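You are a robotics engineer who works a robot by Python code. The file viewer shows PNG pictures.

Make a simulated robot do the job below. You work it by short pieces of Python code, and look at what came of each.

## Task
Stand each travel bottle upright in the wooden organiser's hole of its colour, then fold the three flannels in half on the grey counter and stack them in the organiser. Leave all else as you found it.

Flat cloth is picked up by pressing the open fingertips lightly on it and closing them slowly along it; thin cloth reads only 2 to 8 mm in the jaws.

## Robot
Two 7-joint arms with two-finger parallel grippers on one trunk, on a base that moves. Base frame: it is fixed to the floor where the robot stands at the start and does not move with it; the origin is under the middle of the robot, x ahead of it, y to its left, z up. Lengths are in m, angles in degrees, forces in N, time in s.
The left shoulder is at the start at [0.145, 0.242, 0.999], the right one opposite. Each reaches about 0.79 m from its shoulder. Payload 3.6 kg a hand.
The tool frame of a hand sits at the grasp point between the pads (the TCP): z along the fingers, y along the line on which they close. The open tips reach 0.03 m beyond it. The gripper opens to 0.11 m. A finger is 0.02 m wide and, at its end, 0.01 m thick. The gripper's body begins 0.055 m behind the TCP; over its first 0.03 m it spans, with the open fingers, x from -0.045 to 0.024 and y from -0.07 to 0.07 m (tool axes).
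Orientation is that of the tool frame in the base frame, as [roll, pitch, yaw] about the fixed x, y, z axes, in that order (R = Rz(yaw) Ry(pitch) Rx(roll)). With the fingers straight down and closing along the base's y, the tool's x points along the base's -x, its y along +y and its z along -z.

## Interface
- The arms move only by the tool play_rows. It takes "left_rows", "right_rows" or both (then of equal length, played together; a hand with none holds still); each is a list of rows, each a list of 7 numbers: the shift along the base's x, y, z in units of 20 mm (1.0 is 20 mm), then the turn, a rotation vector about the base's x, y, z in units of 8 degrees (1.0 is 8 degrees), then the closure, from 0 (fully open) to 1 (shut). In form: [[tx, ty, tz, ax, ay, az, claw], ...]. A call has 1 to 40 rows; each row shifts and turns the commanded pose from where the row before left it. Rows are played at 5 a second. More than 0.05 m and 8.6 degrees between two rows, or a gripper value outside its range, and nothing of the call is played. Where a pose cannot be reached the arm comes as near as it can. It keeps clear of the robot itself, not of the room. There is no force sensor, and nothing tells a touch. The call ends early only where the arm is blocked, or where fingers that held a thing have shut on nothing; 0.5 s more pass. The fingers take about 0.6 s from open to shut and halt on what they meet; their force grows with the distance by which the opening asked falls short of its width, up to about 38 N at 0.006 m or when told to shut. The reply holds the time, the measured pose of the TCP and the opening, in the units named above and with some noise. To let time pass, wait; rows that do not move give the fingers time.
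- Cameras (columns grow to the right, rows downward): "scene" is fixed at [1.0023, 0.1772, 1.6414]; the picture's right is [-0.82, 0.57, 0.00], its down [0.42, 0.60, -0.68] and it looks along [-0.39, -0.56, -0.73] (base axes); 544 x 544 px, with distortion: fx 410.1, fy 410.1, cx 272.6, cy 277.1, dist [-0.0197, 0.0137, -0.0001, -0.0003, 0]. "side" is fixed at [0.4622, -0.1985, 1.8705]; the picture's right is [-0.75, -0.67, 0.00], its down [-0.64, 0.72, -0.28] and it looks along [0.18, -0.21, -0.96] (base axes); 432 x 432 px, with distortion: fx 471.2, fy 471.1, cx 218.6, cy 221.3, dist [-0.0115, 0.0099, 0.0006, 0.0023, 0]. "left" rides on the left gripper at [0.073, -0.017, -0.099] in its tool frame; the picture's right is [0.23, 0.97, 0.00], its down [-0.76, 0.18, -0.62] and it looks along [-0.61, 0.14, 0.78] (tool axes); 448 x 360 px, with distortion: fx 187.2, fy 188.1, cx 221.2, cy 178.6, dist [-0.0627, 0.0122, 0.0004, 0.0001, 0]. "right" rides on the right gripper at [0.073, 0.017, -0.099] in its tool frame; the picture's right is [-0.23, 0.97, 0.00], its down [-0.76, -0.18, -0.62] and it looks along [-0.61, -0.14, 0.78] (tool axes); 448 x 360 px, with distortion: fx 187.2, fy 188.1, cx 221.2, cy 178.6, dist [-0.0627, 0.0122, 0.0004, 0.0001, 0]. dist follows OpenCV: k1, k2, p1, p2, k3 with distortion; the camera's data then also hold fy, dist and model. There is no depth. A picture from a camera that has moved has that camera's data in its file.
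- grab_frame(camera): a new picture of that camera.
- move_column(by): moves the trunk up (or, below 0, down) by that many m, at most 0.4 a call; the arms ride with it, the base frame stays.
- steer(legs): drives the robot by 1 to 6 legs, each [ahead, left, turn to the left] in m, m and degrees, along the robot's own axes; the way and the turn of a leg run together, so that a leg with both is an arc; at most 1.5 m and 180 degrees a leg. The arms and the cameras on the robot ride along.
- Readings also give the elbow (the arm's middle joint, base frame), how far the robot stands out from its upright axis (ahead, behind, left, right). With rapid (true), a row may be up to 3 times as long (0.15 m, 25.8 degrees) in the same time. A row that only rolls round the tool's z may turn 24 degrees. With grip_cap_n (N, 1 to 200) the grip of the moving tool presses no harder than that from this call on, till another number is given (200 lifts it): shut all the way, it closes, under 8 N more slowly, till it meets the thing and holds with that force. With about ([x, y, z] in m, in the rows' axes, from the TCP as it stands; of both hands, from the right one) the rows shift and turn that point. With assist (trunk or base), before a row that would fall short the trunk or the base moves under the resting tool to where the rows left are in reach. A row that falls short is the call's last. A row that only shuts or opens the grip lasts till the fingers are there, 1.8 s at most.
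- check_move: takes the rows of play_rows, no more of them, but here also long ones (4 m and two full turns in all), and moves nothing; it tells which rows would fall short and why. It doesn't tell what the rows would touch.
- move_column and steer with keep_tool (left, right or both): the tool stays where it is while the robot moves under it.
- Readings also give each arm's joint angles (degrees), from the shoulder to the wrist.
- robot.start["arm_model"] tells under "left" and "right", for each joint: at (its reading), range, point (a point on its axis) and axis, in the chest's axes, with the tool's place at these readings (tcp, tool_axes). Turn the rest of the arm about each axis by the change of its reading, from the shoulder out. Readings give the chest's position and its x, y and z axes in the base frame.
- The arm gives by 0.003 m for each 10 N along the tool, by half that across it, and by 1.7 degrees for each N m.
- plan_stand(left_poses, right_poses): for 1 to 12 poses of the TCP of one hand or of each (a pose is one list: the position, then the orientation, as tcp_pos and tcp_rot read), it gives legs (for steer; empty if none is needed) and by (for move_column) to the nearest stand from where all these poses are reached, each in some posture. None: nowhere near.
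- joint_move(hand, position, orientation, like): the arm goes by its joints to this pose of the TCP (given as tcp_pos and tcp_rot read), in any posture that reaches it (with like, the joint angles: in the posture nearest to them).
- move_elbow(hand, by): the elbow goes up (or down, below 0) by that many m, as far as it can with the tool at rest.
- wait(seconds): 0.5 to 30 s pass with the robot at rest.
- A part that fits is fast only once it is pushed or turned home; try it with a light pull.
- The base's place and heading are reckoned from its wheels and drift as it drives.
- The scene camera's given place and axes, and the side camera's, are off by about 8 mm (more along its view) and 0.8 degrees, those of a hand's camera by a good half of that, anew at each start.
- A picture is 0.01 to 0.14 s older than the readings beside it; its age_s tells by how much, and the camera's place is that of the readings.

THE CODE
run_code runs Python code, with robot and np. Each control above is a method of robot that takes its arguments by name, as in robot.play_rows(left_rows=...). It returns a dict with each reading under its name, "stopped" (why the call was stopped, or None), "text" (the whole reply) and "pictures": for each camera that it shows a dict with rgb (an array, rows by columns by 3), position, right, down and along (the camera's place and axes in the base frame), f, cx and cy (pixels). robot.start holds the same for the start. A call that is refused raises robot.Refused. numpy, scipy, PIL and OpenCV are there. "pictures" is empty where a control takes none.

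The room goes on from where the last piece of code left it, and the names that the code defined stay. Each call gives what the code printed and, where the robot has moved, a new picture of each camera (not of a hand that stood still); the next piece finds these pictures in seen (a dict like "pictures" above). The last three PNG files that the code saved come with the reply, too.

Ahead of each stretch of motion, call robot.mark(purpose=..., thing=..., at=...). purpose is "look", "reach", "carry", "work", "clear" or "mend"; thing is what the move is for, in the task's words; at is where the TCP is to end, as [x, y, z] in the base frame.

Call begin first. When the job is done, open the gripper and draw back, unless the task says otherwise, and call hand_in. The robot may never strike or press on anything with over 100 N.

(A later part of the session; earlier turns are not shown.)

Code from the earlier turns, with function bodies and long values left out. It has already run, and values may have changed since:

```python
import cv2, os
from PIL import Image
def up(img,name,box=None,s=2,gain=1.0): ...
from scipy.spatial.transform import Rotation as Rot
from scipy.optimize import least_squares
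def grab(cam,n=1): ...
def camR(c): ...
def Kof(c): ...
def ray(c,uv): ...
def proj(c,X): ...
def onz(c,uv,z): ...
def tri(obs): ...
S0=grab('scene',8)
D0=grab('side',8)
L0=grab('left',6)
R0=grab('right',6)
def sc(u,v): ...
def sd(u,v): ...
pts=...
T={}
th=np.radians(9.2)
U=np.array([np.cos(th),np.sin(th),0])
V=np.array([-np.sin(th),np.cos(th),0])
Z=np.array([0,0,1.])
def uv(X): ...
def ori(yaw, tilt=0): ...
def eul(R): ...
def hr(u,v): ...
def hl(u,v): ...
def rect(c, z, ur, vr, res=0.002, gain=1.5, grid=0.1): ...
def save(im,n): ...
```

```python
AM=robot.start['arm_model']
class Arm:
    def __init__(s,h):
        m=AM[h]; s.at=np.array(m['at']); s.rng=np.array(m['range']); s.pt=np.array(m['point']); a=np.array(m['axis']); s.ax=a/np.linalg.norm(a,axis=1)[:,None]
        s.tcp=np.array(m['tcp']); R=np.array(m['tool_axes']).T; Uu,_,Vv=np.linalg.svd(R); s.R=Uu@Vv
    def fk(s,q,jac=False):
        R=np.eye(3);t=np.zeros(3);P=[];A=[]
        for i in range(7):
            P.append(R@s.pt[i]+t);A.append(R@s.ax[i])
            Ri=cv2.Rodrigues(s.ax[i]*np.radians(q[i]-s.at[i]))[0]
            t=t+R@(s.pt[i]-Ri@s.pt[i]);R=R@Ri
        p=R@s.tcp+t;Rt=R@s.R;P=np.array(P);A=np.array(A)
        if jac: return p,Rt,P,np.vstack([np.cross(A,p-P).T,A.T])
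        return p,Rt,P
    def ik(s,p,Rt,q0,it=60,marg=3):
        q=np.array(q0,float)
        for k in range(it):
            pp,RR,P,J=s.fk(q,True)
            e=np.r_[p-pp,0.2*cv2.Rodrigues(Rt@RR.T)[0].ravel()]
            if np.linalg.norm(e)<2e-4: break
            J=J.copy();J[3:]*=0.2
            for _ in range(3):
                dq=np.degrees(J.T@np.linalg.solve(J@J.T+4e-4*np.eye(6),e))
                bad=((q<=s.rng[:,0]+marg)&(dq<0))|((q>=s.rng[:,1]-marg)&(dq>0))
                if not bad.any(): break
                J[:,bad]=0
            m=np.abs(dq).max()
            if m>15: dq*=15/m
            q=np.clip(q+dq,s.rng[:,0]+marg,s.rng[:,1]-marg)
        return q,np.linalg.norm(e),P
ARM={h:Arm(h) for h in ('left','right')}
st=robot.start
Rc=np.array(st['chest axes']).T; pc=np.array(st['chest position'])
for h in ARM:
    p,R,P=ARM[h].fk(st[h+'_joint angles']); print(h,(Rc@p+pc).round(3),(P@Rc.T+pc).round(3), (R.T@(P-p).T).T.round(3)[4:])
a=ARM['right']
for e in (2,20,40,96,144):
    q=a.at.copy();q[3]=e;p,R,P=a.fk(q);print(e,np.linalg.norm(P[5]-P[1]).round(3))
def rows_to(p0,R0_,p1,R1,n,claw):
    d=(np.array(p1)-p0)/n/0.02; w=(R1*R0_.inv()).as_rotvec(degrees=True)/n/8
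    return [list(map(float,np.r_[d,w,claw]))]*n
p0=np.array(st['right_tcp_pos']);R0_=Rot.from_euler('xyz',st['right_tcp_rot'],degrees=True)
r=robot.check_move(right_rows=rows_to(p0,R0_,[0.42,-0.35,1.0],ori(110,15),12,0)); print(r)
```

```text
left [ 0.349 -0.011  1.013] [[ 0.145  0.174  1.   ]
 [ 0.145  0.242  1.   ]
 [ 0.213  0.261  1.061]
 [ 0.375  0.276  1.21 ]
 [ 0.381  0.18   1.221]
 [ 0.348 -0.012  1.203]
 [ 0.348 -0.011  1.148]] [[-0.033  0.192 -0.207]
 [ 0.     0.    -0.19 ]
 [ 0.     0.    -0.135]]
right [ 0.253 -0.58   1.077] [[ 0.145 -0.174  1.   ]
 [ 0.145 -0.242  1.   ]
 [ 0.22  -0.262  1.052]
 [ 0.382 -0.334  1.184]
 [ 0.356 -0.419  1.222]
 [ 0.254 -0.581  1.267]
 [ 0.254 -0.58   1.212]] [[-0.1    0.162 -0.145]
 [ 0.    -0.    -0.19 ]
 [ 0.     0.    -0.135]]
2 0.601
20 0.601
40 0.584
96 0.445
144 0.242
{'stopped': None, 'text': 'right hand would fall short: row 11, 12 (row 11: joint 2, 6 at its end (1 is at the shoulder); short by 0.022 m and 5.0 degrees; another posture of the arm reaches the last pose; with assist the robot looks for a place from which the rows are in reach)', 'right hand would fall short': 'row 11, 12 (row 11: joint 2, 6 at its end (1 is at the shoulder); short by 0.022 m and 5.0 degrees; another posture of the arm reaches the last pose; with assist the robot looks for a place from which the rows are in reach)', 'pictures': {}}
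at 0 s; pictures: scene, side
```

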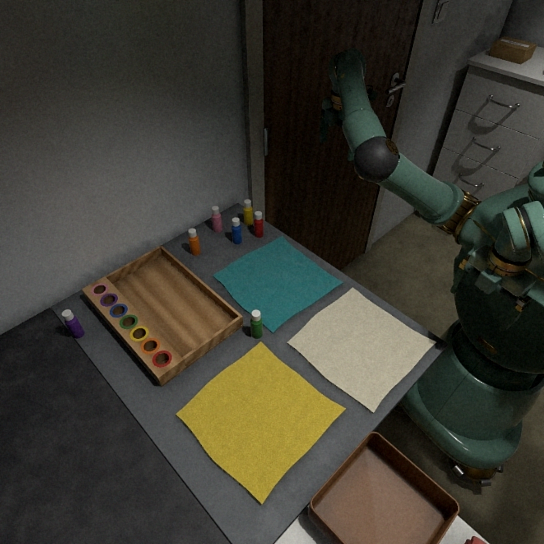

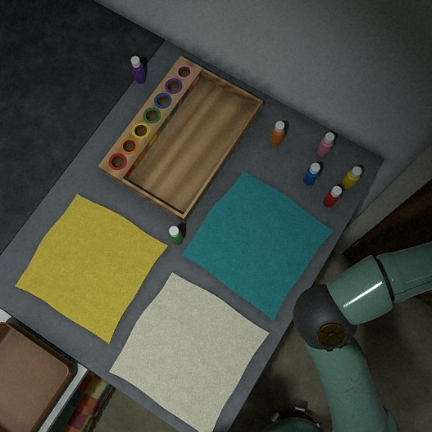

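```python
def W(u,v,z): return u*U+v*V+z*Z
def chest_of(bu,bv,hd,dz,cx=None,tilt=None):
    h=np.radians(hd+9.2); Rb=Rot.from_euler('z',h).as_matrix()
    cx=0.127-0.12*dz if cx is None else cx; tilt=20.6-15*dz if tilt is None else tilt
    return W(bu,bv,0)+Rb@np.array([cx,0,1.006+dz]),Rb@Rot.from_euler('y',tilt,degrees=True).as_matrix()
def swivel_eval(ch,hand,p,R):
    # geometric test: wrist distance, best elbow (bend at wrist, wall room)
    pc,Rc=ch; sh=pc+Rc@ARM[hand].pt[1]; z=R.as_matrix()[:,2]; w=p-0.19*z; d=np.linalg.norm(w-sh)
    return d
B={k[2:]:uv(T[k]) for k in T if k.startswith('c_')}; H={k[2:]:uv(T[k]) for k in T if k.startswith('h_')}
for hand,bu,bv,hd,dz in [('right',0.12,-0.33,0,0.15),('right',0.13,-0.30,0,0.2),('right',0.12,-0.33,20,0.15),('right',0.15,-0.37,45,0.15),('right',0.15,-0.37,45,0.1),('right',0.14,-0.33,35,0.15),('left',0.15,-0.39,-45,0.1)]:
    ch=chest_of(bu,bv,hd,dz); sh=uv(ch[0]+ch[1]@ARM[hand].pt[1]); print(hand,bu,bv,hd,dz,'shoulder',sh.round(3))
    for c in B:
        s=''
        for t in (0,15,30,45):
            o=[]
            for X,z in ((B[c],0.885),(H[c],0.92)):
                hh=np.hypot(*(X[:2]-sh[:2]))-0.19*np.sin(np.radians(t)); o.append(np.hypot(hh,z+0.19*np.cos(np.radians(t))-sh[2]))
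            s+='  t%d: %.2f %.2f'%(t,*o)
        print('   %-7s'%c,s)
```

```text
right 0.12 -0.33 0 0.15 shoulder [ 0.247 -0.571  1.15 ]
   purple    t0: 0.73 0.63  t15: 0.68 0.58  t30: 0.64 0.54  t45: 0.60 0.51
   green     t0: 0.43 0.61  t15: 0.38 0.57  t30: 0.34 0.52  t45: 0.31 0.49
   orange    t0: 0.39 0.61  t15: 0.34 0.56  t30: 0.30 0.52  t45: 0.28 0.48
   pink      t0: 0.33 0.65  t15: 0.28 0.60  t30: 0.25 0.55  t45: 0.23 0.52
   blue      t0: 0.27 0.62  t15: 0.22 0.57  t30: 0.19 0.53  t45: 0.18 0.50
   yellow    t0: 0.24 0.61  t15: 0.20 0.56  t30: 0.17 0.52  t45: 0.16 0.48
   red       t0: 0.21 0.61  t15: 0.16 0.56  t30: 0.14 0.52  t45: 0.14 0.49
right 0.13 -0.3 0 0.2 shoulder [ 0.251 -0.542  1.2  ]
   purple    t0: 0.74 0.64  t15: 0.69 0.60  t30: 0.65 0.55  t45: 0.62 0.52
   green     t0: 0.42 0.62  t15: 0.38 0.57  t30: 0.35 0.53  t45: 0.33 0.50
   orange    t0: 0.41 0.61  t15: 0.37 0.56  t30: 0.34 0.52  t45: 0.32 0.49
   pink      t0: 0.36 0.66  t15: 0.32 0.61  t30: 0.29 0.57  t45: 0.27 0.54
   blue      t0: 0.30 0.63  t15: 0.26 0.58  t30: 0.23 0.54  t45: 0.23 0.51
   yellow    t0: 0.28 0.61  t15: 0.24 0.57  t30: 0.22 0.53  t45: 0.22 0.50
   red       t0: 0.24 0.61  t15: 0.21 0.56  t30: 0.19 0.52  t45: 0.20 0.49
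right 0.12 -0.33 20 0.15 shoulder [ 0.322 -0.513  1.15 ]
   purple    t0: 0.67 0.58  t15: 0.62 0.53  t30: 0.58 0.49  t45: 0.55 0.46
   green     t0: 0.34 0.55  t15: 0.29 0.50  t30: 0.26 0.46  t45: 0.24 0.43
   orange    t0: 0.37 0.54  t15: 0.32 0.49  t30: 0.28 0.45  t45: 0.26 0.41
   pink      t0: 0.33 0.60  t15: 0.29 0.55  t30: 0.25 0.51  t45: 0.23 0.48
   blue      t0: 0.26 0.57  t15: 0.21 0.52  t30: 0.18 0.47  t45: 0.17 0.44
   yellow    t0: 0.26 0.54  t15: 0.22 0.49  t30: 0.19 0.45  t45: 0.18 0.42
   red       t0: 0.21 0.53  t15: 0.17 0.49  t30: 0.14 0.44  t45: 0.14 0.41
right 0.15 -0.37 45 0.15 shoulder [ 0.411 -0.451  1.15 ]
   purple    t0: 0.62 0.53  t15: 0.57 0.48  t30: 0.53 0.44  t45: 0.49 0.41
   green     t0: 0.24 0.49  t15: 0.20 0.44  t30: 0.17 0.40  t45: 0.16 0.37
   orange    t0: 0.36 0.46  t15: 0.32 0.41  t30: 0.28 0.37  t45: 0.26 0.34
   pink      t0: 0.36 0.56  t15: 0.32 0.51  t30: 0.28 0.47  t45: 0.26 0.44
   blue      t0: 0.28 0.51  t15: 0.24 0.46  t30: 0.20 0.42  t45: 0.19 0.39
   yellow    t0: 0.32 0.47  t15: 0.27 0.42  t30: 0.24 0.38  t45: 0.22 0.35
   red       t0: 0.26 0.45  t15: 0.21 0.40  t30: 0.18 0.36  t45: 0.17 0.33
right 0.15 -0.37 45 0.1 shoulder [ 0.415 -0.447  1.1  ]
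   purple    t0: 0.61 0.53  t15: 0.56 0.48  t30: 0.52 0.44  t45: 0.48 0.40
   green     t0: 0.23 0.49  t15: 0.18 0.44  t30: 0.14 0.39  t45: 0.12 0.35
   orange    t0: 0.36 0.45  t15: 0.31 0.41  t30: 0.27 0.36  t45: 0.24 0.32
   pink      t0: 0.36 0.56  t15: 0.31 0.51  t30: 0.27 0.46  t45: 0.24 0.43
   blue      t0: 0.28 0.51  t15: 0.23 0.46  t30: 0.19 0.41  t45: 0.16 0.37
   yellow    t0: 0.32 0.47  t15: 0.27 0.42  t30: 0.23 0.37  t45: 0.20 0.34
   red       t0: 0.25 0.45  t15: 0.20 0.40  t30: 0.16 0.35  t45: 0.14 0.31
right 0.14 -0.33 35 0.15 shoulder [ 0.383 -0.455  1.15 ]
   purple    t0: 0.64 0.55  t15: 0.59 0.51  t30: 0.55 0.46  t45: 0.52 0.43
   green     t0: 0.27 0.51  t15: 0.23 0.46  t30: 0.19 0.42  t45: 0.18 0.39
   orange    t0: 0.37 0.49  t15: 0.33 0.44  t30: 0.29 0.39  t45: 0.27 0.36
   pink      t0: 0.36 0.58  t15: 0.32 0.53  t30: 0.28 0.49  t45: 0.26 0.45
   blue      t0: 0.29 0.53  t15: 0.24 0.48  t30: 0.21 0.44  t45: 0.19 0.41
   yellow    t0: 0.31 0.50  t15: 0.27 0.45  t30: 0.23 0.41  t45: 0.22 0.37
   red       t0: 0.25 0.48  t15: 0.21 0.43  t30: 0.18 0.39  t45: 0.17 0.35
left 0.15 -0.39 -45 0.1 shoulder [ 0.415 -0.313  1.1  ]
   purple    t0: 0.68 0.61  t15: 0.63 0.57  t30: 0.59 0.52  t45: 0.55 0.48
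   green     t0: 0.26 0.55  t15: 0.21 0.51  t30: 0.17 0.46  t45: 0.15 0.42
   orange    t0: 0.48 0.50  t15: 0.43 0.45  t30: 0.39 0.41  t45: 0.35 0.37
   pink      t0: 0.49 0.65  t15: 0.44 0.60  t30: 0.40 0.55  t45: 0.37 0.52
   blue      t0: 0.41 0.58  t15: 0.36 0.53  t30: 0.32 0.49  t45: 0.29 0.45
   yellow    t0: 0.45 0.53  t15: 0.40 0.48  t30: 0.36 0.43  t45: 0.32 0.40
   red       t0: 0.38 0.48  t15: 0.34 0.43  t30: 0.29 0.39  t45: 0.26 0.35
at 0 s; pictures: none, as the robot has not moved
```

```python
robot.mark(purpose='reach',thing='pink travel bottle',at=[0.59,-0.715,0.895])
r=robot.move_column(by=0.15); last=r
print(r['text'])
```

```text
time_s: 2.4
left_tcp_pos: [0.35, -0.0107, 1.1614]
left_tcp_rot: [179.8, 0.2, 179.9]
left_opening: 0.11
left_joint angles: [145.3, 11.3, -98.7, 103.7, 163.6, -99.0, 116.1]
left_elbow: [0.3058, 0.2739, 1.3709]
right_tcp_pos: [0.2559, -0.5801, 1.2257]
right_tcp_rot: [180.0, -0.8, 179.5]
right_opening: 0.11
right_joint angles: [128.3, 10.8, 62.0, 91.1, 5.7, 139.7, 12.5]
right_elbow: [0.3422, -0.3248, 1.308]
trunk travel left (down, up): [-0.27, 0.493]
robot x, y, heading: [0.001, 0.0015, 0.0]
stands out: [0.42, 0.28, 0.33, 0.65]
chest position: [0.0645, 0.0, 1.1568]
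chest axes: [[0.9843, 0.0001, -0.1768], [-0.0001, 1.0, 0.0], [0.1768, 0.0, 0.9843]]
at 2 s; pictures: scene, right, left, side
```

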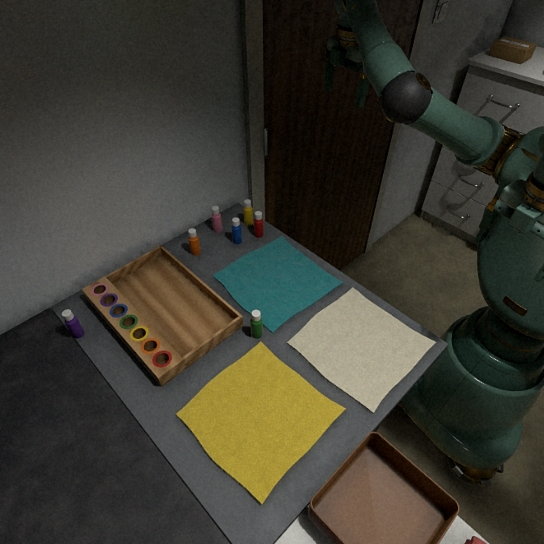

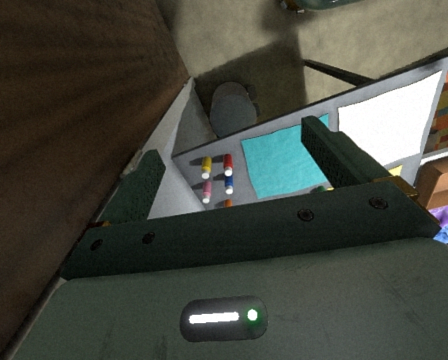

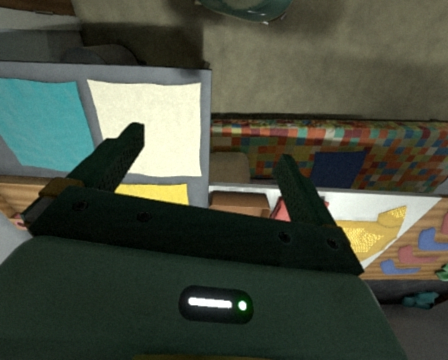

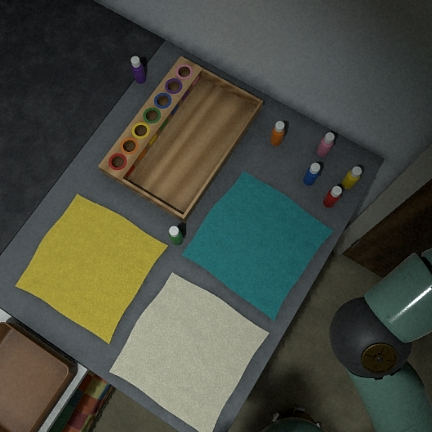

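```python
S1=grab('scene',8); D1=grab('side',8); L1=grab('left',8); R1=grab('right',8); st1=last
def zoom(c,box,s,gain=1.4,step=10):
    x0,y0,x1,y1=box
    im=np.clip(c['rgb'][y0:y1,x0:x1]*gain,0,255).astype(np.uint8)
    im=cv2.resize(im,None,fx=s,fy=s,interpolation=cv2.INTER_CUBIC)
    return im
save(zoom(R1,(160,50,448,230),5,1.0),'a.png')
save(zoom(L1,(0,55,240,225),5,1.0),'b.png')
save(zoom(S1,(390,100,544,500),3,2.2),'c.png')
```

```text
at 2 s; pictures: a.png, b.png, c.png
```

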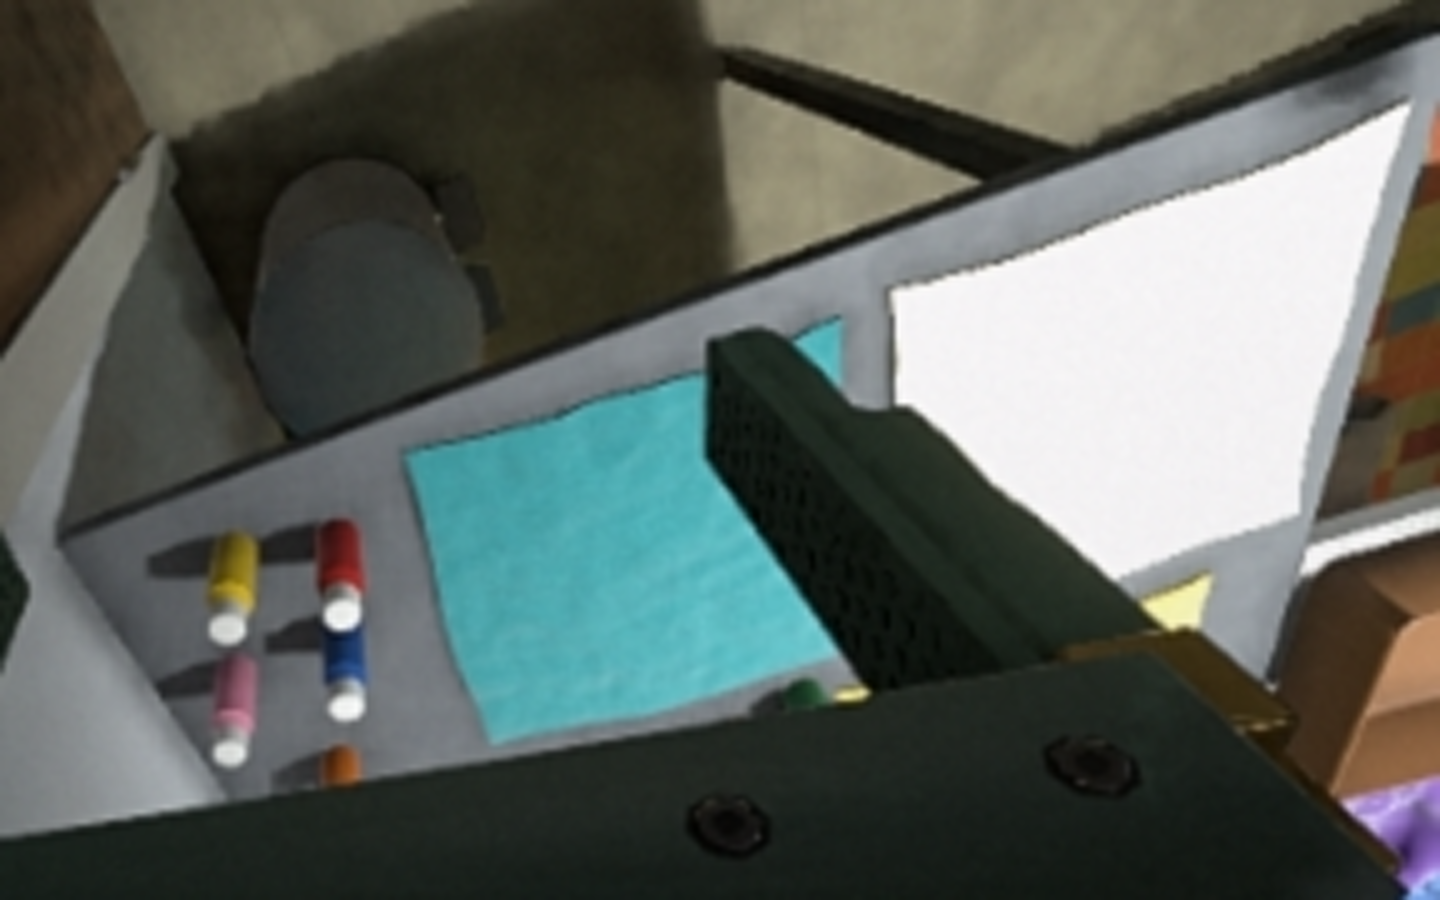

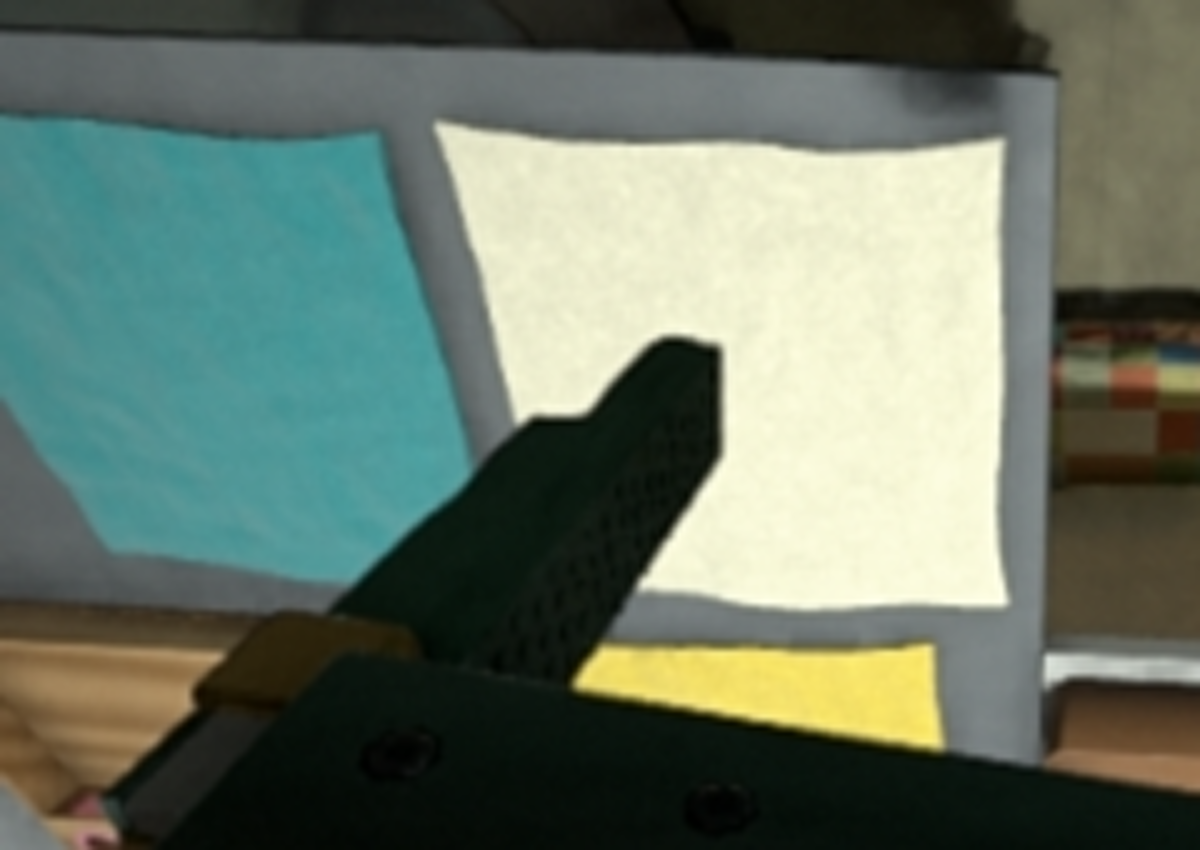

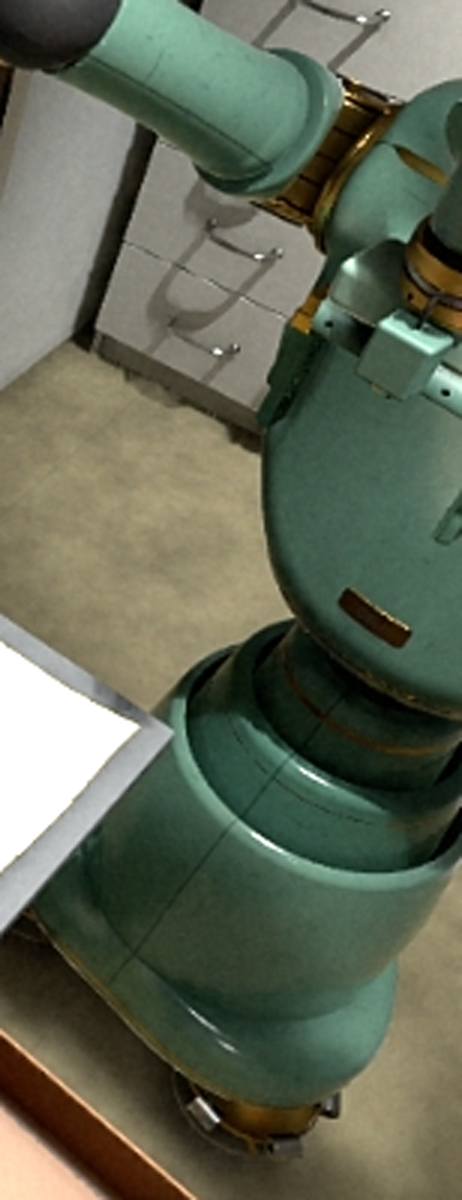

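```python
def zp(box,s): return lambda u,v: ((u+.5)/s-.5+box[0],(v+.5)/s-.5+box[1])
zr=zp((160,50),5); zl=zp((0,55),5)
OBS=[]  # (camera id, picture, point, uv, sigma px)
for k,(a,b) in pts.items():
    OBS+= [('scene',S0,k,sc(*a),0.5),('side',D0,k,sd(*b),0.5)]
OBS+=[('scene',S0,'wh_c',sc(1188,488),0.5),('scene',S0,'ctr_fl',sc(1222,490),0.7)]
for k,p in dict(teal_b=(404,455),teal_c=(842,317),teal_a=(493,744),wh_b=(890,290),wh_c=(1412,100),wh_d=(1301,513),ye_c=(1214,573),c_yellow=(227,628),c_red=(342,611),c_pink=(230,751),c_blue=(346,704),ctr_fr=(60,543)).items(): OBS.append(('right',R1,k,zr(*p),0.6))
for k,p in dict(teal_c=(380,131),teal_a=(108,549),wh_b=(434,120),wh_c=(1006,137),wh_d=(1008,605),ye_c=(935,644),ctr_fl=(1057,74)).items(): OBS.append(('left',L1,k,zl(*p),0.6))
for k,p in dict(teal_c=(38,204),wh_b=(64,200),wh_c=(383,210),ctr_fl=(412,170)).items(): OBS.append(('left',L0,k,hl(*p),0.8))
for k,p in dict(teal_b=(1389,339),wh_b=(1640,262),ctr_fr=(1218,376)).items(): OBS.append(('right',R0,k,hr(*p),0.8))
T['wh_c']=onz(S0,sc(1188,488),0.825);T['ctr_fl']=onz(S0,sc(1222,490),0.825)
def adj(c,d):
    c=dict(c);R=camR(c); c['position']=c['position']+R.T@d[:3]; R2=cv2.Rodrigues(np.array(d[3:6],float))[0].T@R
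    c['right'],c['down'],c['along']=R2; return c
def grp(k):
    if k.startswith('c_'): return 'cap'
    if k.startswith('h_'): return 'ring'
    if k in('o1','o4'): return 'plate'
    if k in('o2','o3'): return 'rim'
    if k.startswith('ctr'): return 'ctr'
    return 'cloth'
names=list(T); G=['cap','ring','plate','rim','ctr','cloth']; CN=['scene','side','left','right']
def unpack(x):
    C={n:x[6*i:6*i+6] for i,n in enumerate(CN)}; zz=dict(zip(G,x[24:30])); PP={k:np.r_[x[30+2*i:32+2*i],zz[grp(k)]] for i,k in enumerate(names)}
    return C,zz,PP
def res(x):
    C,zz,PP=unpack(x); o=[]; cache={}
    for n,c,k,p,s in OBS:
        if id(c) not in cache: cache[id(c)]=adj(c,C[n])
        o+=list((proj(cache[id(c)],PP[k])-p)/s)
    for n in CN:
        f=1 if n in('scene','side') else 0.6
        o+=list(C[n][:3]/(f*np.array([.005,.005,.008])))+list(C[n][3:]/np.radians(0.5*f))
    o.append((zz['cloth']-zz['ctr']-0.002)/0.001)
    return np.array(o)
x0=np.r_[np.zeros(24),[.907,.862,.86,.858,.825,.825],np.array([T[k][:2] for k in names]).ravel()]
sol=least_squares(res,x0,x_scale=0.01); C,zz,PP=unpack(sol.x)
print('rms',np.sqrt(np.mean(sol.fun**2)),{k:round(v,4) for k,v in zz.items()})
for n in CN: print(n,(C[n][:3]*1000).round(1),np.degrees(C[n][3:]).round(2))
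print('sd z',np.sqrt(np.diag(np.linalg.inv(sol.jac.T@sol.jac))[24:32]).round(4))
for k in names: print(k,PP[k].round(4),uv(PP[k]).round(4))
bad=[(OBS[i][0],OBS[i][2],sol.fun[2*i:2*i+2].round(1)) for i in range(len(OBS)) if np.abs(sol.fun[2*i:2*i+2]).max()>1.5];print(bad)
```

```text
rms 0.5413416787073421 {'cap': np.float64(0.8981), 'ring': np.float64(0.8545), 'plate': np.float64(0.8512), 'rim': np.float64(0.8492), 'ctr': np.float64(0.816), 'cloth': np.float64(0.8198)}
scene [-3.3  2.6 -2.2] [-0.15  0.19 -0.1 ]
side [ 0.3  4.5 -4.8] [-0.43 -0.18  0.47]
left [ 1.1 -3.4 -3.2] [ 0.23 -0.12  0.13]
right [-0.7  3.7  3. ] [-0.45 -0.05 -0.1 ]
sd z [0.0033 0.0034 0.0037 0.0038 0.0034 0.0033 0.0034 0.0029]
teal_a [ 0.6958 -0.5466  0.8198] [ 0.5995 -0.6509  0.8198]
teal_b [ 0.4467 -0.5711  0.8198] [ 0.3496 -0.6352  0.8198]
teal_c [ 0.4185 -0.3228  0.8198] [ 0.3616 -0.3856  0.8198]
teal_d [ 0.6687 -0.2981  0.8198] [ 0.6124 -0.4012  0.8198]
wh_a [ 0.6584 -0.2556  0.8198] [ 0.6091 -0.3576  0.8198]
wh_b [ 0.4097 -0.2975  0.8198] [ 0.3569 -0.3592  0.8198]
wh_d [ 0.6145 -0.0092  0.8198] [ 0.6052 -0.1074  0.8198]
ye_a [ 0.9561 -0.2431  0.8198] [ 0.9049 -0.3928  0.8198]
ye_b [ 0.7083 -0.2933  0.8198] [ 0.6523 -0.4028  0.8198]
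ye_c [ 0.6555 -0.0493  0.8198] [ 0.6392 -0.1535  0.8198]
ye_d [0.9037 0.0013 0.8198] [ 0.8923 -0.1432  0.8198]
h_pink [ 0.9709 -0.6401  0.8545] [ 0.856  -0.7871  0.8545]
h_purple [ 0.9633 -0.5931  0.8545] [ 0.8561 -0.7395  0.8545]
h_blue [ 0.9559 -0.547   0.8545] [ 0.8561 -0.6928  0.8545]
h_green [ 0.9485 -0.5001  0.8545] [ 0.8563 -0.6453  0.8545]
h_yellow [ 0.9413 -0.4532  0.8545] [ 0.8567 -0.5978  0.8545]
h_orange [ 0.9337 -0.4065  0.8545] [ 0.8567 -0.5506  0.8545]
h_red [ 0.9262 -0.3602  0.8545] [ 0.8567 -0.5037  0.8545]
c_purple [ 1.0595 -0.5666  0.8981] [ 0.9553 -0.7287  0.8981]
c_green [ 0.7027 -0.319   0.8981] [ 0.6426 -0.4273  0.8981]
c_orange [ 0.6893 -0.6614  0.8981] [ 0.5747 -0.7631  0.8981]
c_pink [ 0.5868 -0.7141  0.8981] [ 0.465  -0.7987  0.8981]
c_blue [ 0.5653 -0.6333  0.8981] [ 0.4567 -0.7155  0.8981]
c_yellow [ 0.4903 -0.687   0.8981] [ 0.3741 -0.7566  0.8981]
c_red [ 0.4955 -0.6209  0.8981] [ 0.3898 -0.6921  0.8981]
o1 [ 1.0085 -0.6693  0.8512] [ 0.8885 -0.8219  0.8512]
o2 [ 0.7717 -0.7079  0.8492] [ 0.6486 -0.8222  0.8492]
o3 [ 0.7158 -0.3611  0.8492] [ 0.6489 -0.4709  0.8492]
o4 [ 0.9519 -0.3219  0.8512] [ 0.8882 -0.47    0.8512]
ctr_fr [ 0.4609 -0.795   0.816 ] [ 0.3278 -0.8585  0.816 ]
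ctr_bk [ 1.0922 -0.6939  0.816 ] [ 0.9672 -0.8595  0.816 ]
wh_c [ 0.3664 -0.0509  0.8198] [ 0.3536 -0.1088  0.8198]
ctr_fl [ 0.3373 -0.0351  0.816 ] [ 0.3274 -0.0885  0.816 ]
[('scene', 'ctr_fl', array([ 1.6, -1.7])), ('left', 'teal_c', array([-1.6, -0.1])), ('right', 'ctr_fr', array([-0.9,  1.6]))]
at 2 s; pictures: none, as the robot has not moved
```

```python
B={k[2:]:uv(PP[k]) for k in PP if k.startswith('c_')}; H={k[2:]:uv(PP[k]) for k in PP if k.startswith('h_')}
def oc(yaw,tilt=0): return ori(yaw+9.2,tilt)   # yaw in counter axes
def simpath(ch,hand,q,wps,verbose=True):
    pc,Rc=ch; A=ARM[hand]; p,R,_=A.fk(q); p=Rc@p+pc; R=Rot.from_matrix(Rc@R); out=[]
    mid=A.rng.mean(1); half=(A.rng[:,1]-A.rng[:,0])/2
    for nm,p1,R1 in wps:
        w=(R1*R.inv()).as_rotvec(); n=int(max(2,np.linalg.norm(p1-p)/0.03,np.degrees(np.linalg.norm(w))/8)); emax=0; vmin=9
        for i in range(1,n+1):
            pt=p+(p1-p)*i/n; Rt=Rot.from_rotvec(w*i/n)*R
            _,_,_,J=A.fk(q,True); N=np.linalg.svd(J)[2][-1]
            g=-(((q-mid)/half)**7/half)@N; q=q+N*np.clip(g*600,-4,4)
            q,e,P=A.ik(Rc.T@(pt-pc),Rc.T@Rt.as_matrix(),q,30); emax=max(emax,e)
            Pw=P@Rc.T+pc; vmin=min(vmin,(Pw[3:6]@V).min())
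        p,R=p1,R1; out.append((nm,emax,vmin,q.copy()))
        if verbose: print('%-10s e%.3f vmin %.2f elbow %s q %s'%(nm,emax,vmin,uv(Pw[3]).round(2),q.round(0)))
    return out
def bottle_wps(spec):
    wps=[]
    for c,t,y0,y1 in spec:
        wps+=[(c+'_up',W(*B[c][:2],0.97),oc(y0,t)),(c,W(*B[c][:2],0.888),oc(y0,t)),(c+'_up',W(*B[c][:2],0.98),oc(y0,t)),(c+'_Hup',W(*H[c][:2],0.98),oc(y1,t)),(c+'_H',W(*H[c][:2],0.895),oc(y1,t)),(c+'_Hup',W(*H[c][:2],0.97),oc(y1,t))]
    return wps
spec=[('pink',20,100,115),('purple',25,140,115),('blue',0,110,110),('green',0,140,110),('yellow',0,100,110),('orange',0,110,110),('red',0,110,110)]
for bu,bv,hd in [(0.15,-0.34,45),(0.15,-0.32,30)]:
    ch=chest_of(bu,bv,hd,0.15,0.0645,10.2); print(bu,bv,hd,'shoulder',uv(ch[0]+ch[1]@ARM['right'].pt[1]).round(3))
    o=simpath(ch,'right',np.array(last['right_joint angles']),bottle_wps(spec),False)
    for nm,e,vm,q in o:
        if e>0.001 or not nm.endswith('up'): print('%-10s e%.3f vmin %.2f q %s'%(nm,e,vm,q.round(0)))
```

```text
0.15 -0.34 45 shoulder [ 0.38  -0.452  1.153]
pink       e0.000 vmin -0.73 q [ 55.  45. 128. 130.  93. 118.  87.]
pink_H     e0.000 vmin -0.73 q [ 49.  43.  81.  67. 104. 111. 157.]
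purple     e0.000 vmin -0.68 q [ 57.  45.  72.  50. 118.  93. 154.]
purple_H   e0.000 vmin -0.67 q [ 48.  33.  76.  79. 103. 113. 159.]
blue       e0.000 vmin -0.72 q [ 83.  53. 116. 135.  71. 108.  70.]
blue_H     e0.000 vmin -0.69 q [ 63.  40.  81.  65.  81. 134. 148.]
green      e0.011 vmin -0.44 q [ 60. -20.  73. 135.  45. 161.  90.]
green_up   e0.007 vmin -0.43 q [ 77. -20.  67. 139.  26. 157.  83.]
green_H    e0.000 vmin -0.65 q [ 50.  37.  68.  72.  83. 159. 142.]
yellow     e0.000 vmin -0.76 q [ 93.  76. 112. 129.  72.  95.  70.]
yellow_H   e0.000 vmin -0.60 q [ 64.  26.  74.  78.  75. 144. 147.]
orange     e0.000 vmin -0.76 q [ 80.  46. 109. 114.  68. 112.  96.]
orange_H   e0.000 vmin -0.55 q [ 69.  19.  75.  82.  72. 138. 151.]
red_up     e0.017 vmin -0.71 q [107.  67.  83. 141.  51. 108.  52.]
red        e0.010 vmin -0.71 q [106.  69. 104. 141.  77.  91.  57.]
red_up     e0.011 vmin -0.71 q [105.  67.  82. 141.  48. 111.  51.]
red_Hup    e0.021 vmin -0.70 q [ 85.  13.  72.  86.  53. 141. 147.]
red_H      e0.000 vmin -0.50 q [ 70.  13.  72.  84.  71. 139. 155.]
0.15 -0.32 30 shoulder [ 0.343 -0.487  1.153]
pink       e0.000 vmin -0.73 q [ 34.  14. 104. 135.  81. 158.  92.]
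pink_H     e0.000 vmin -0.73 q [ 54.  36.  52.  61. 114. 116. 169.]
purple     e0.000 vmin -0.68 q [ 69.  37.  47.  35. 124.  87. 168.]
purple_H   e0.000 vmin -0.67 q [ 53.  25.  53.  72. 106. 115. 169.]
blue       e0.000 vmin -0.72 q [ 79.  24. 108. 139.  68. 122.  74.]
blue_H     e0.000 vmin -0.69 q [ 71.  28.  65.  56.  87. 131. 160.]
green_up   e0.075 vmin -0.67 q [ 84. -20.  72. 120.  24. 161.  81.]
green      e0.076 vmin -0.51 q [ 28. -20.  30. 129.  73. 161. 128.]
green_up   e0.088 vmin -0.51 q [ 85. -20.  72. 120.  22. 161.  80.]
green_Hup  e0.048 vmin -0.65 q [ 76.  24.  53.  65.  63. 161. 138.]
green_H    e0.000 vmin -0.65 q [ 60.  27.  48.  63.  95. 150. 159.]
yellow     e0.000 vmin -0.76 q [ 85.  48. 113. 136.  71. 108.  70.]
yellow_H   e0.000 vmin -0.60 q [ 70.  14.  61.  68.  81. 138. 160.]
orange     e0.000 vmin -0.76 q [ 78.  22.  99. 116.  66. 122. 100.]
orange_H   e0.000 vmin -0.55 q [ 72.   7.  63.  71.  77. 135. 164.]
red_up     e0.033 vmin -0.74 q [109.  41.  85. 141.  48. 103.  66.]
red        e0.032 vmin -0.73 q [100.  43. 110. 141.  73.  94.  67.]
red_up     e0.033 vmin -0.74 q [111.  41.  82. 141.  46. 103.  66.]
red_Hup    e0.035 vmin -0.73 q [ 91.  -2.  73.  74.  57. 129. 164.]
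red_H      e0.000 vmin -0.50 q [ 75.   1.  65.  73.  75. 131. 169.]
at 2 s; pictures: none, as the robot has not moved
```

```python
bu,bv,hd=0.14,-0.335,55
ch=chest_of(bu,bv,hd,0.15,0.0645,10.2); print('shoulder',uv(ch[0]+ch[1]@ARM['right'].pt[1]).round(3))
spec=[('pink',25,100,115),('purple',30,145,115),('blue',10,110,110),('green',10,100,110),('yellow',10,100,110),('orange',10,110,110),('red',5,110,110)]
o=simpath(ch,'right',np.array(last['right_joint angles']),bottle_wps(spec),False)
for nm,e,vm,q in o:
    if e>0.001 or not nm.endswith('up'): print('%-10s e%.3f vmin %.2f q %s'%(nm,e,vm,q.round(0)))
q=[x for x in o if x[0]=='blue_Hup'][-1][3]
for t,y in [(0,140),(0,100),(15,60),(15,90),(15,110),(20,80),(-15,180),(-10,150)]:
    oo=simpath(ch,'right',q,bottle_wps([('green',t,y,110)]),False); print(t,y,[round(x[1],3) for x in oo],oo[1][3].round(0),oo[4][3].round(0))
```

```text
shoulder [ 0.386 -0.405  1.153]
pink       e0.000 vmin -0.72 q [ 77.  73. 127. 124. 103.  85.  84.]
pink_H     e0.000 vmin -0.71 q [ 60.  55. 104.  63.  94.  86. 156.]
purple     e0.000 vmin -0.67 q [ 62.  55. 100.  50. 108.  75. 141.]
purple_H   e0.000 vmin -0.65 q [ 60.  43.  98.  77.  97.  85. 157.]
blue       e0.000 vmin -0.68 q [ 96.  72. 111. 132.  85.  92.  70.]
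blue_H     e0.000 vmin -0.66 q [ 66.  49.  96.  68.  81. 109. 155.]
green_up   e0.003 vmin -0.64 q [ 81. -10.  77. 141.  48. 125. 143.]
green      e0.002 vmin -0.39 q [ 64. -15.  84. 140.  66. 130. 150.]
green_up   e0.003 vmin -0.39 q [ 83. -10.  75. 141.  46. 125. 142.]
green_H    e0.000 vmin -0.61 q [ 67.  41.  92.  76.  80. 113. 154.]
yellow     e0.000 vmin -0.72 q [102.  90. 104. 125.  83.  90.  69.]
yellow_H   e0.000 vmin -0.57 q [ 66.  33.  87.  82.  79. 119. 154.]
orange     e0.000 vmin -0.73 q [ 82.  61. 114. 113.  80.  96.  99.]
orange_H   e0.000 vmin -0.52 q [ 66.  27.  83.  86.  78. 123. 156.]
red        e0.000 vmin -0.68 q [109.  83.  99. 136.  80.  92.  56.]
red_Hup    e0.003 vmin -0.66 q [ 82.  26.  76.  88.  57. 134. 146.]
red_H      e0.000 vmin -0.49 q [ 67.  24.  81.  86.  74. 131. 155.]
0 140 [np.float64(0.0), np.float64(0.0), np.float64(0.0), np.float64(0.0), np.float64(0.0), np.float64(0.0)] [ 82.  -7.  97. 138.  68. 120. 103.] [ 75.  48.  96.  67.  72. 117. 151.]
0 100 [np.float64(0.0), np.float64(0.0), np.float64(0.0), np.float64(0.0), np.float64(0.0), np.float64(0.0)] [ 75.  -8.  93. 138.  64. 132. 139.] [ 76.  48.  96.  67.  71. 116. 151.]
15 60 [np.float64(0.0), np.float64(0.005), np.float64(0.0), np.float64(0.0), np.float64(0.0), np.float64(0.0)] [ 53. -10.  74. 133.  37. 161. 169.] [ 48.  38.  83.  79.  91. 127. 156.]
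15 90 [np.float64(0.0), np.float64(0.0), np.float64(0.0), np.float64(0.0), np.float64(0.0), np.float64(0.0)] [ 58. -16.  77. 138.  62. 134. 163.] [ 60.  37.  89.  79.  86. 114. 156.]
15 110 [np.float64(0.011), np.float64(0.008), np.float64(0.011), np.float64(0.0), np.float64(0.0), np.float64(0.0)] [ 61. -19.  81. 141.  72. 124. 148.] [ 65.  37.  90.  79.  83. 109. 157.]
20 80 [np.float64(0.0), np.float64(0.0), np.float64(0.0), np.float64(0.0), np.float64(0.0), np.float64(0.0)] [ 49. -15.  69. 135.  51. 147. 169.] [ 48.  35.  83.  83.  93. 120. 159.]
-15 180 [np.float64(0.0), np.float64(0.0), np.float64(0.0), np.float64(0.0), np.float64(0.0), np.float64(0.0)] [ 92.  -2. 102. 128.  55. 109.  73.] [ 78.  60. 103.  49.  61. 128. 149.]
-10 150 [np.float64(0.0), np.float64(0.0), np.float64(0.0), np.float64(0.0), np.float64(0.0), np.float64(0.0)] [ 90.  -1. 101. 132.  59. 117.  93.] [ 79.  56. 101.  56.  63. 123. 150.]
at 2 s; pictures: none, as the robot has not moved
```

```python
def arc_leg(cur,goal):
    # cur, goal: x,y,heading(deg) in base frame
    h=np.radians(cur[2]); d=np.array([[np.cos(h),np.sin(h)],[-np.sin(h),np.cos(h)]])@(np.array(goal[:2])-cur[:2]); t=np.radians(goal[2]-cur[2])
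    if abs(t)<1e-3: return [float(d[0]),float(d[1]),0.]
    Vm=np.array([[np.sin(t),-(1-np.cos(t))],[1-np.cos(t),np.sin(t)]])/t
    v=np.linalg.solve(Vm,d); return [float(v[0]),float(v[1]),float(np.degrees(t))]
OUT=np.array([(0.215,0),(0.21,0.1),(0.195,0.195),(0.14,0.275),(0,0.26),(-0.2,0.275),(-0.28,0.19),(-0.28,0)]); OUT=np.vstack([OUT,OUT[::-1]*[1,-1]])
OUT=np.vstack([np.linspace(OUT[i],OUT[i+1],6) for i in range(len(OUT)-1)])
def sweep(cur,leg,extra=()):
    x=np.array(cur[:2],float);h=np.radians(cur[2]);n=100;m=dict(bin=9,pedal=9,leg=9,wall=9);ev=[[] for e in extra]
    for i in range(n):
        h+=np.radians(leg[2])/n/2;Rm=np.array([[np.cos(h),-np.sin(h)],[np.sin(h),np.cos(h)]]);x=x+Rm@np.array(leg[:2])/n;h+=np.radians(leg[2])/n/2
        Pw=OUT@Rm.T+x;Q=np.c_[Pw@U[:2],Pw@V[:2]]
        m['bin']=min(m['bin'],np.linalg.norm(Q-[0.45,-0.675],axis=1).min()-0.13);m['pedal']=min(m['pedal'],np.linalg.norm(Q-[0.425,-0.53],axis=1).min()-0.045)
        m['leg']=min(m['leg'],np.linalg.norm(Q-[0.40,-0.15],axis=1).min()-0.025);m['wall']=min(m['wall'],Q[:,1].min()+0.845)
        for j,e in enumerate(extra): ev[j].append((Rm@np.array(e)+x)@V[:2])
    print({k:round(float(v),3) for k,v in m.items()},'min v of extras',[round(min(e),3) for e in ev],'end',x.round(3))
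cur=np.array(last['robot x, y, heading']); g=W(bu,bv,0); leg=arc_leg(cur,[g[0],g[1],hd+9.2]); print(leg)
sweep(cur,leg,[(0.256,-0.58),(0.342,-0.325)])
```

```text
[-0.003199559028756973, -0.3835668954892175, 64.2]
{'bin': 0.052, 'pedal': 0.04, 'leg': 0.066, 'wall': 0.172} min v of extras [np.float64(-0.642), np.float64(-0.38)] end [ 0.192 -0.308]
at 2 s; pictures: none, as the robot has not moved
```

```python
r=robot.steer(legs=[leg]); last=r; print(r['text'])
```

```text
time_s: 5.6
left_tcp_pos: [0.352, 0.0008, 1.1619]
left_tcp_rot: [179.7, 0.3, -116.0]
left_opening: 0.11
left_joint angles: [145.4, 11.2, -98.8, 103.7, 163.6, -99.0, 116.1]
left_elbow: [0.0769, 0.0861, 1.3722]
right_tcp_pos: [0.8225, -0.3335, 1.2264]
right_tcp_rot: [179.9, -0.5, -116.4]
right_opening: 0.11
right_joint angles: [128.6, 10.8, 62.0, 91.1, 5.6, 139.8, 12.5]
right_elbow: [0.632, -0.144, 1.3091]
trunk travel left (down, up): [-0.27, 0.493]
robot x, y, heading: [0.1873, -0.312, 64.2]
stands out: [0.42, 0.28, 0.33, 0.65]
chest position: [0.2176, -0.2513, 1.1567]
chest axes: [[0.4302, 0.8854, -0.1762], [-0.8995, 0.437, -0.0002], [0.0768, 0.1585, 0.9844]]
at 6 s; pictures: scene, right, left, side
```

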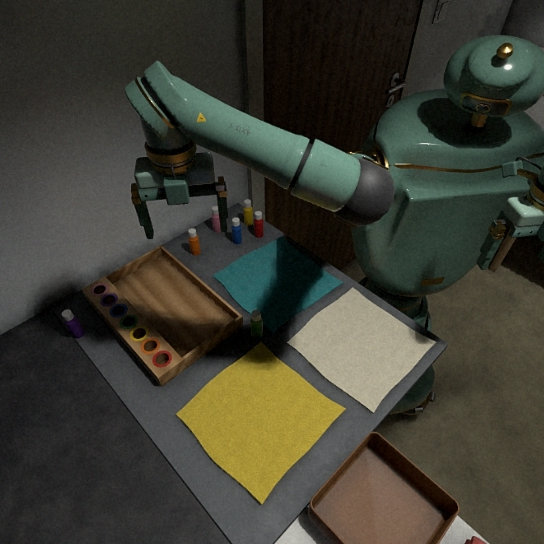

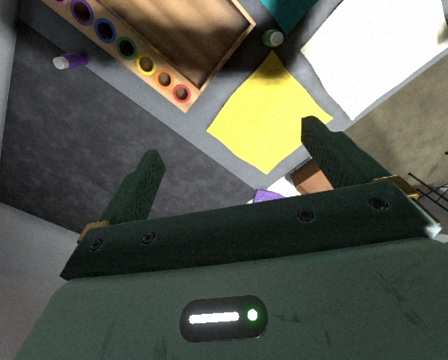

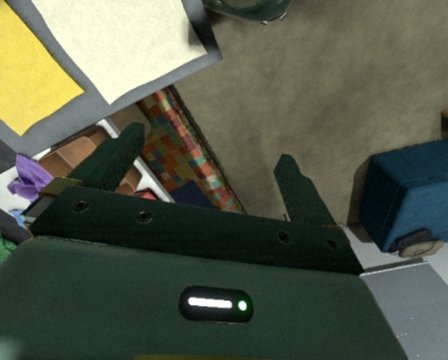

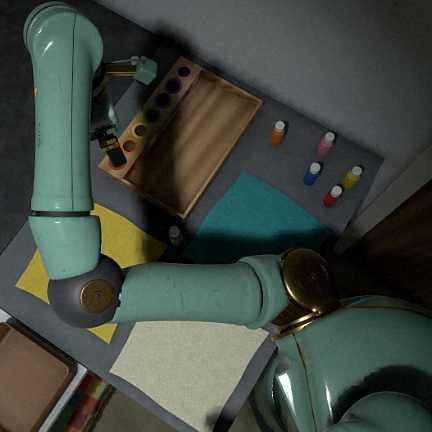

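```python
R2=grab('right',8); L2=grab('left',8); S2=grab('scene',6); D2=grab('side',6); st2=last
save(zoom(R2,(30,0,230,130),7,1.3),'a.png')
save(zoom(R2,(190,0,400,190),6,0.95),'b.png')
save(zoom(L2,(0,0,240,150),5,1.0),'c.png')
CC=lambda n,c: adj(c,C[n])
for k in PP:
    p=proj(CC('right',R2),PP[k]); q=proj(CC('left',L2),PP[k])
    print(k,'a',((p-[30,0]+.5)*7).round(0),'b',((p-[190,0]+.5)*6).round(0),'c',((q+.5)*5).round(0))
```

```text
teal_a a [1193. -645.] b [  62. -552.] c [ -89949. -112343.]
teal_b a [ 3392. -7336.] b [ 1947. -6288.] c [ -658173. -1882699.]
teal_c a [2729. -712.] b [1379. -610.] c [  482. -1134.]
teal_d a [1797.  252.] b [580. 216.] c [-213. -456.]
wh_a a [1888.  352.] b [658. 302.] c [   8. -197.]
wh_b a [2778. -600.] b [1421. -514.] c [ 609. -835.]
wh_d a [2253.  843.] b [971. 723.] c [554. 523.]
ye_a a [1235.  917.] b [ 99. 786.] c [-667.   91.]
ye_b a [1697.  356.] b [494. 305.] c [-300. -378.]
ye_c a [2122.  828.] b [859. 710.] c [428. 459.]
ye_d a [1656. 1221.] b [ 459. 1047.] c [105. 682.]
h_pink a [197. -53.] b [-791.  -46.] c [-6717078. -5133940.]
h_purple a [376.  95.] b [-638.   81.] c [-893823. -657505.]
h_blue a [534. 224.] b [-502.  192.] c [-195845. -138184.]
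h_green a [682. 345.] b [-376.  296.] c [-55167. -37056.]
h_yellow a [818. 458.] b [-259.  393.] c [-18757. -11831.]
h_orange a [945. 562.] b [-150.  482.] c [-7442. -4283.]
h_red a [1063.  659.] b [-49. 565.] c [-3398. -1669.]
c_purple a [217. 451.] b [-774.  387.] c [-1543329.  -891377.]
c_green a [1728.  274.] b [521. 235.] c [-1634. -1396.]
c_orange a [  272. -3667.] b [ -727. -3143.] c [2.95378816e+08 3.77217880e+08]
c_pink a [ -6168. -71174.] b [ -6247. -61007.] c [ 955832. 1638552.]
c_blue a [  1626. -13815.] b [   434. -11842.] c [1.46185296e+08 2.54523502e+08]
c_yellow a [  23808. -395124.] b [  19447. -338678.] c [ 690252. 1582311.]
c_red a [  7223. -43879.] b [  5231. -37611.] c [6.3453642e+07 1.3902867e+08]
o1 a [ 38. -39.] b [-928.  -34.] c [-20502526. -15272504.]
o2 a [   84. -1909.] b [ -888. -1636.] c [1.80924556e+14 2.10514032e+14]
o3 a [1574.  169.] b [389. 145.] c [-1706. -1725.]
o4 a [1092.  789.] b [-24. 676.] c [-2056.  -707.]
ctr_fr a [  -15700. -1021686.] b [ -14417. -875731.] c [ 872513. 2453696.]
ctr_bk a [-50. 143.] b [-1003.   122.] c [-4773337. -3343960.]
wh_c a [2977.  290.] b [1591.  248.] c [1042.  270.]
ctr_fl a [3081.  265.] b [1681.  227.] c [1121.  294.]
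at 6 s; pictures: a.png, b.png, c.png
```

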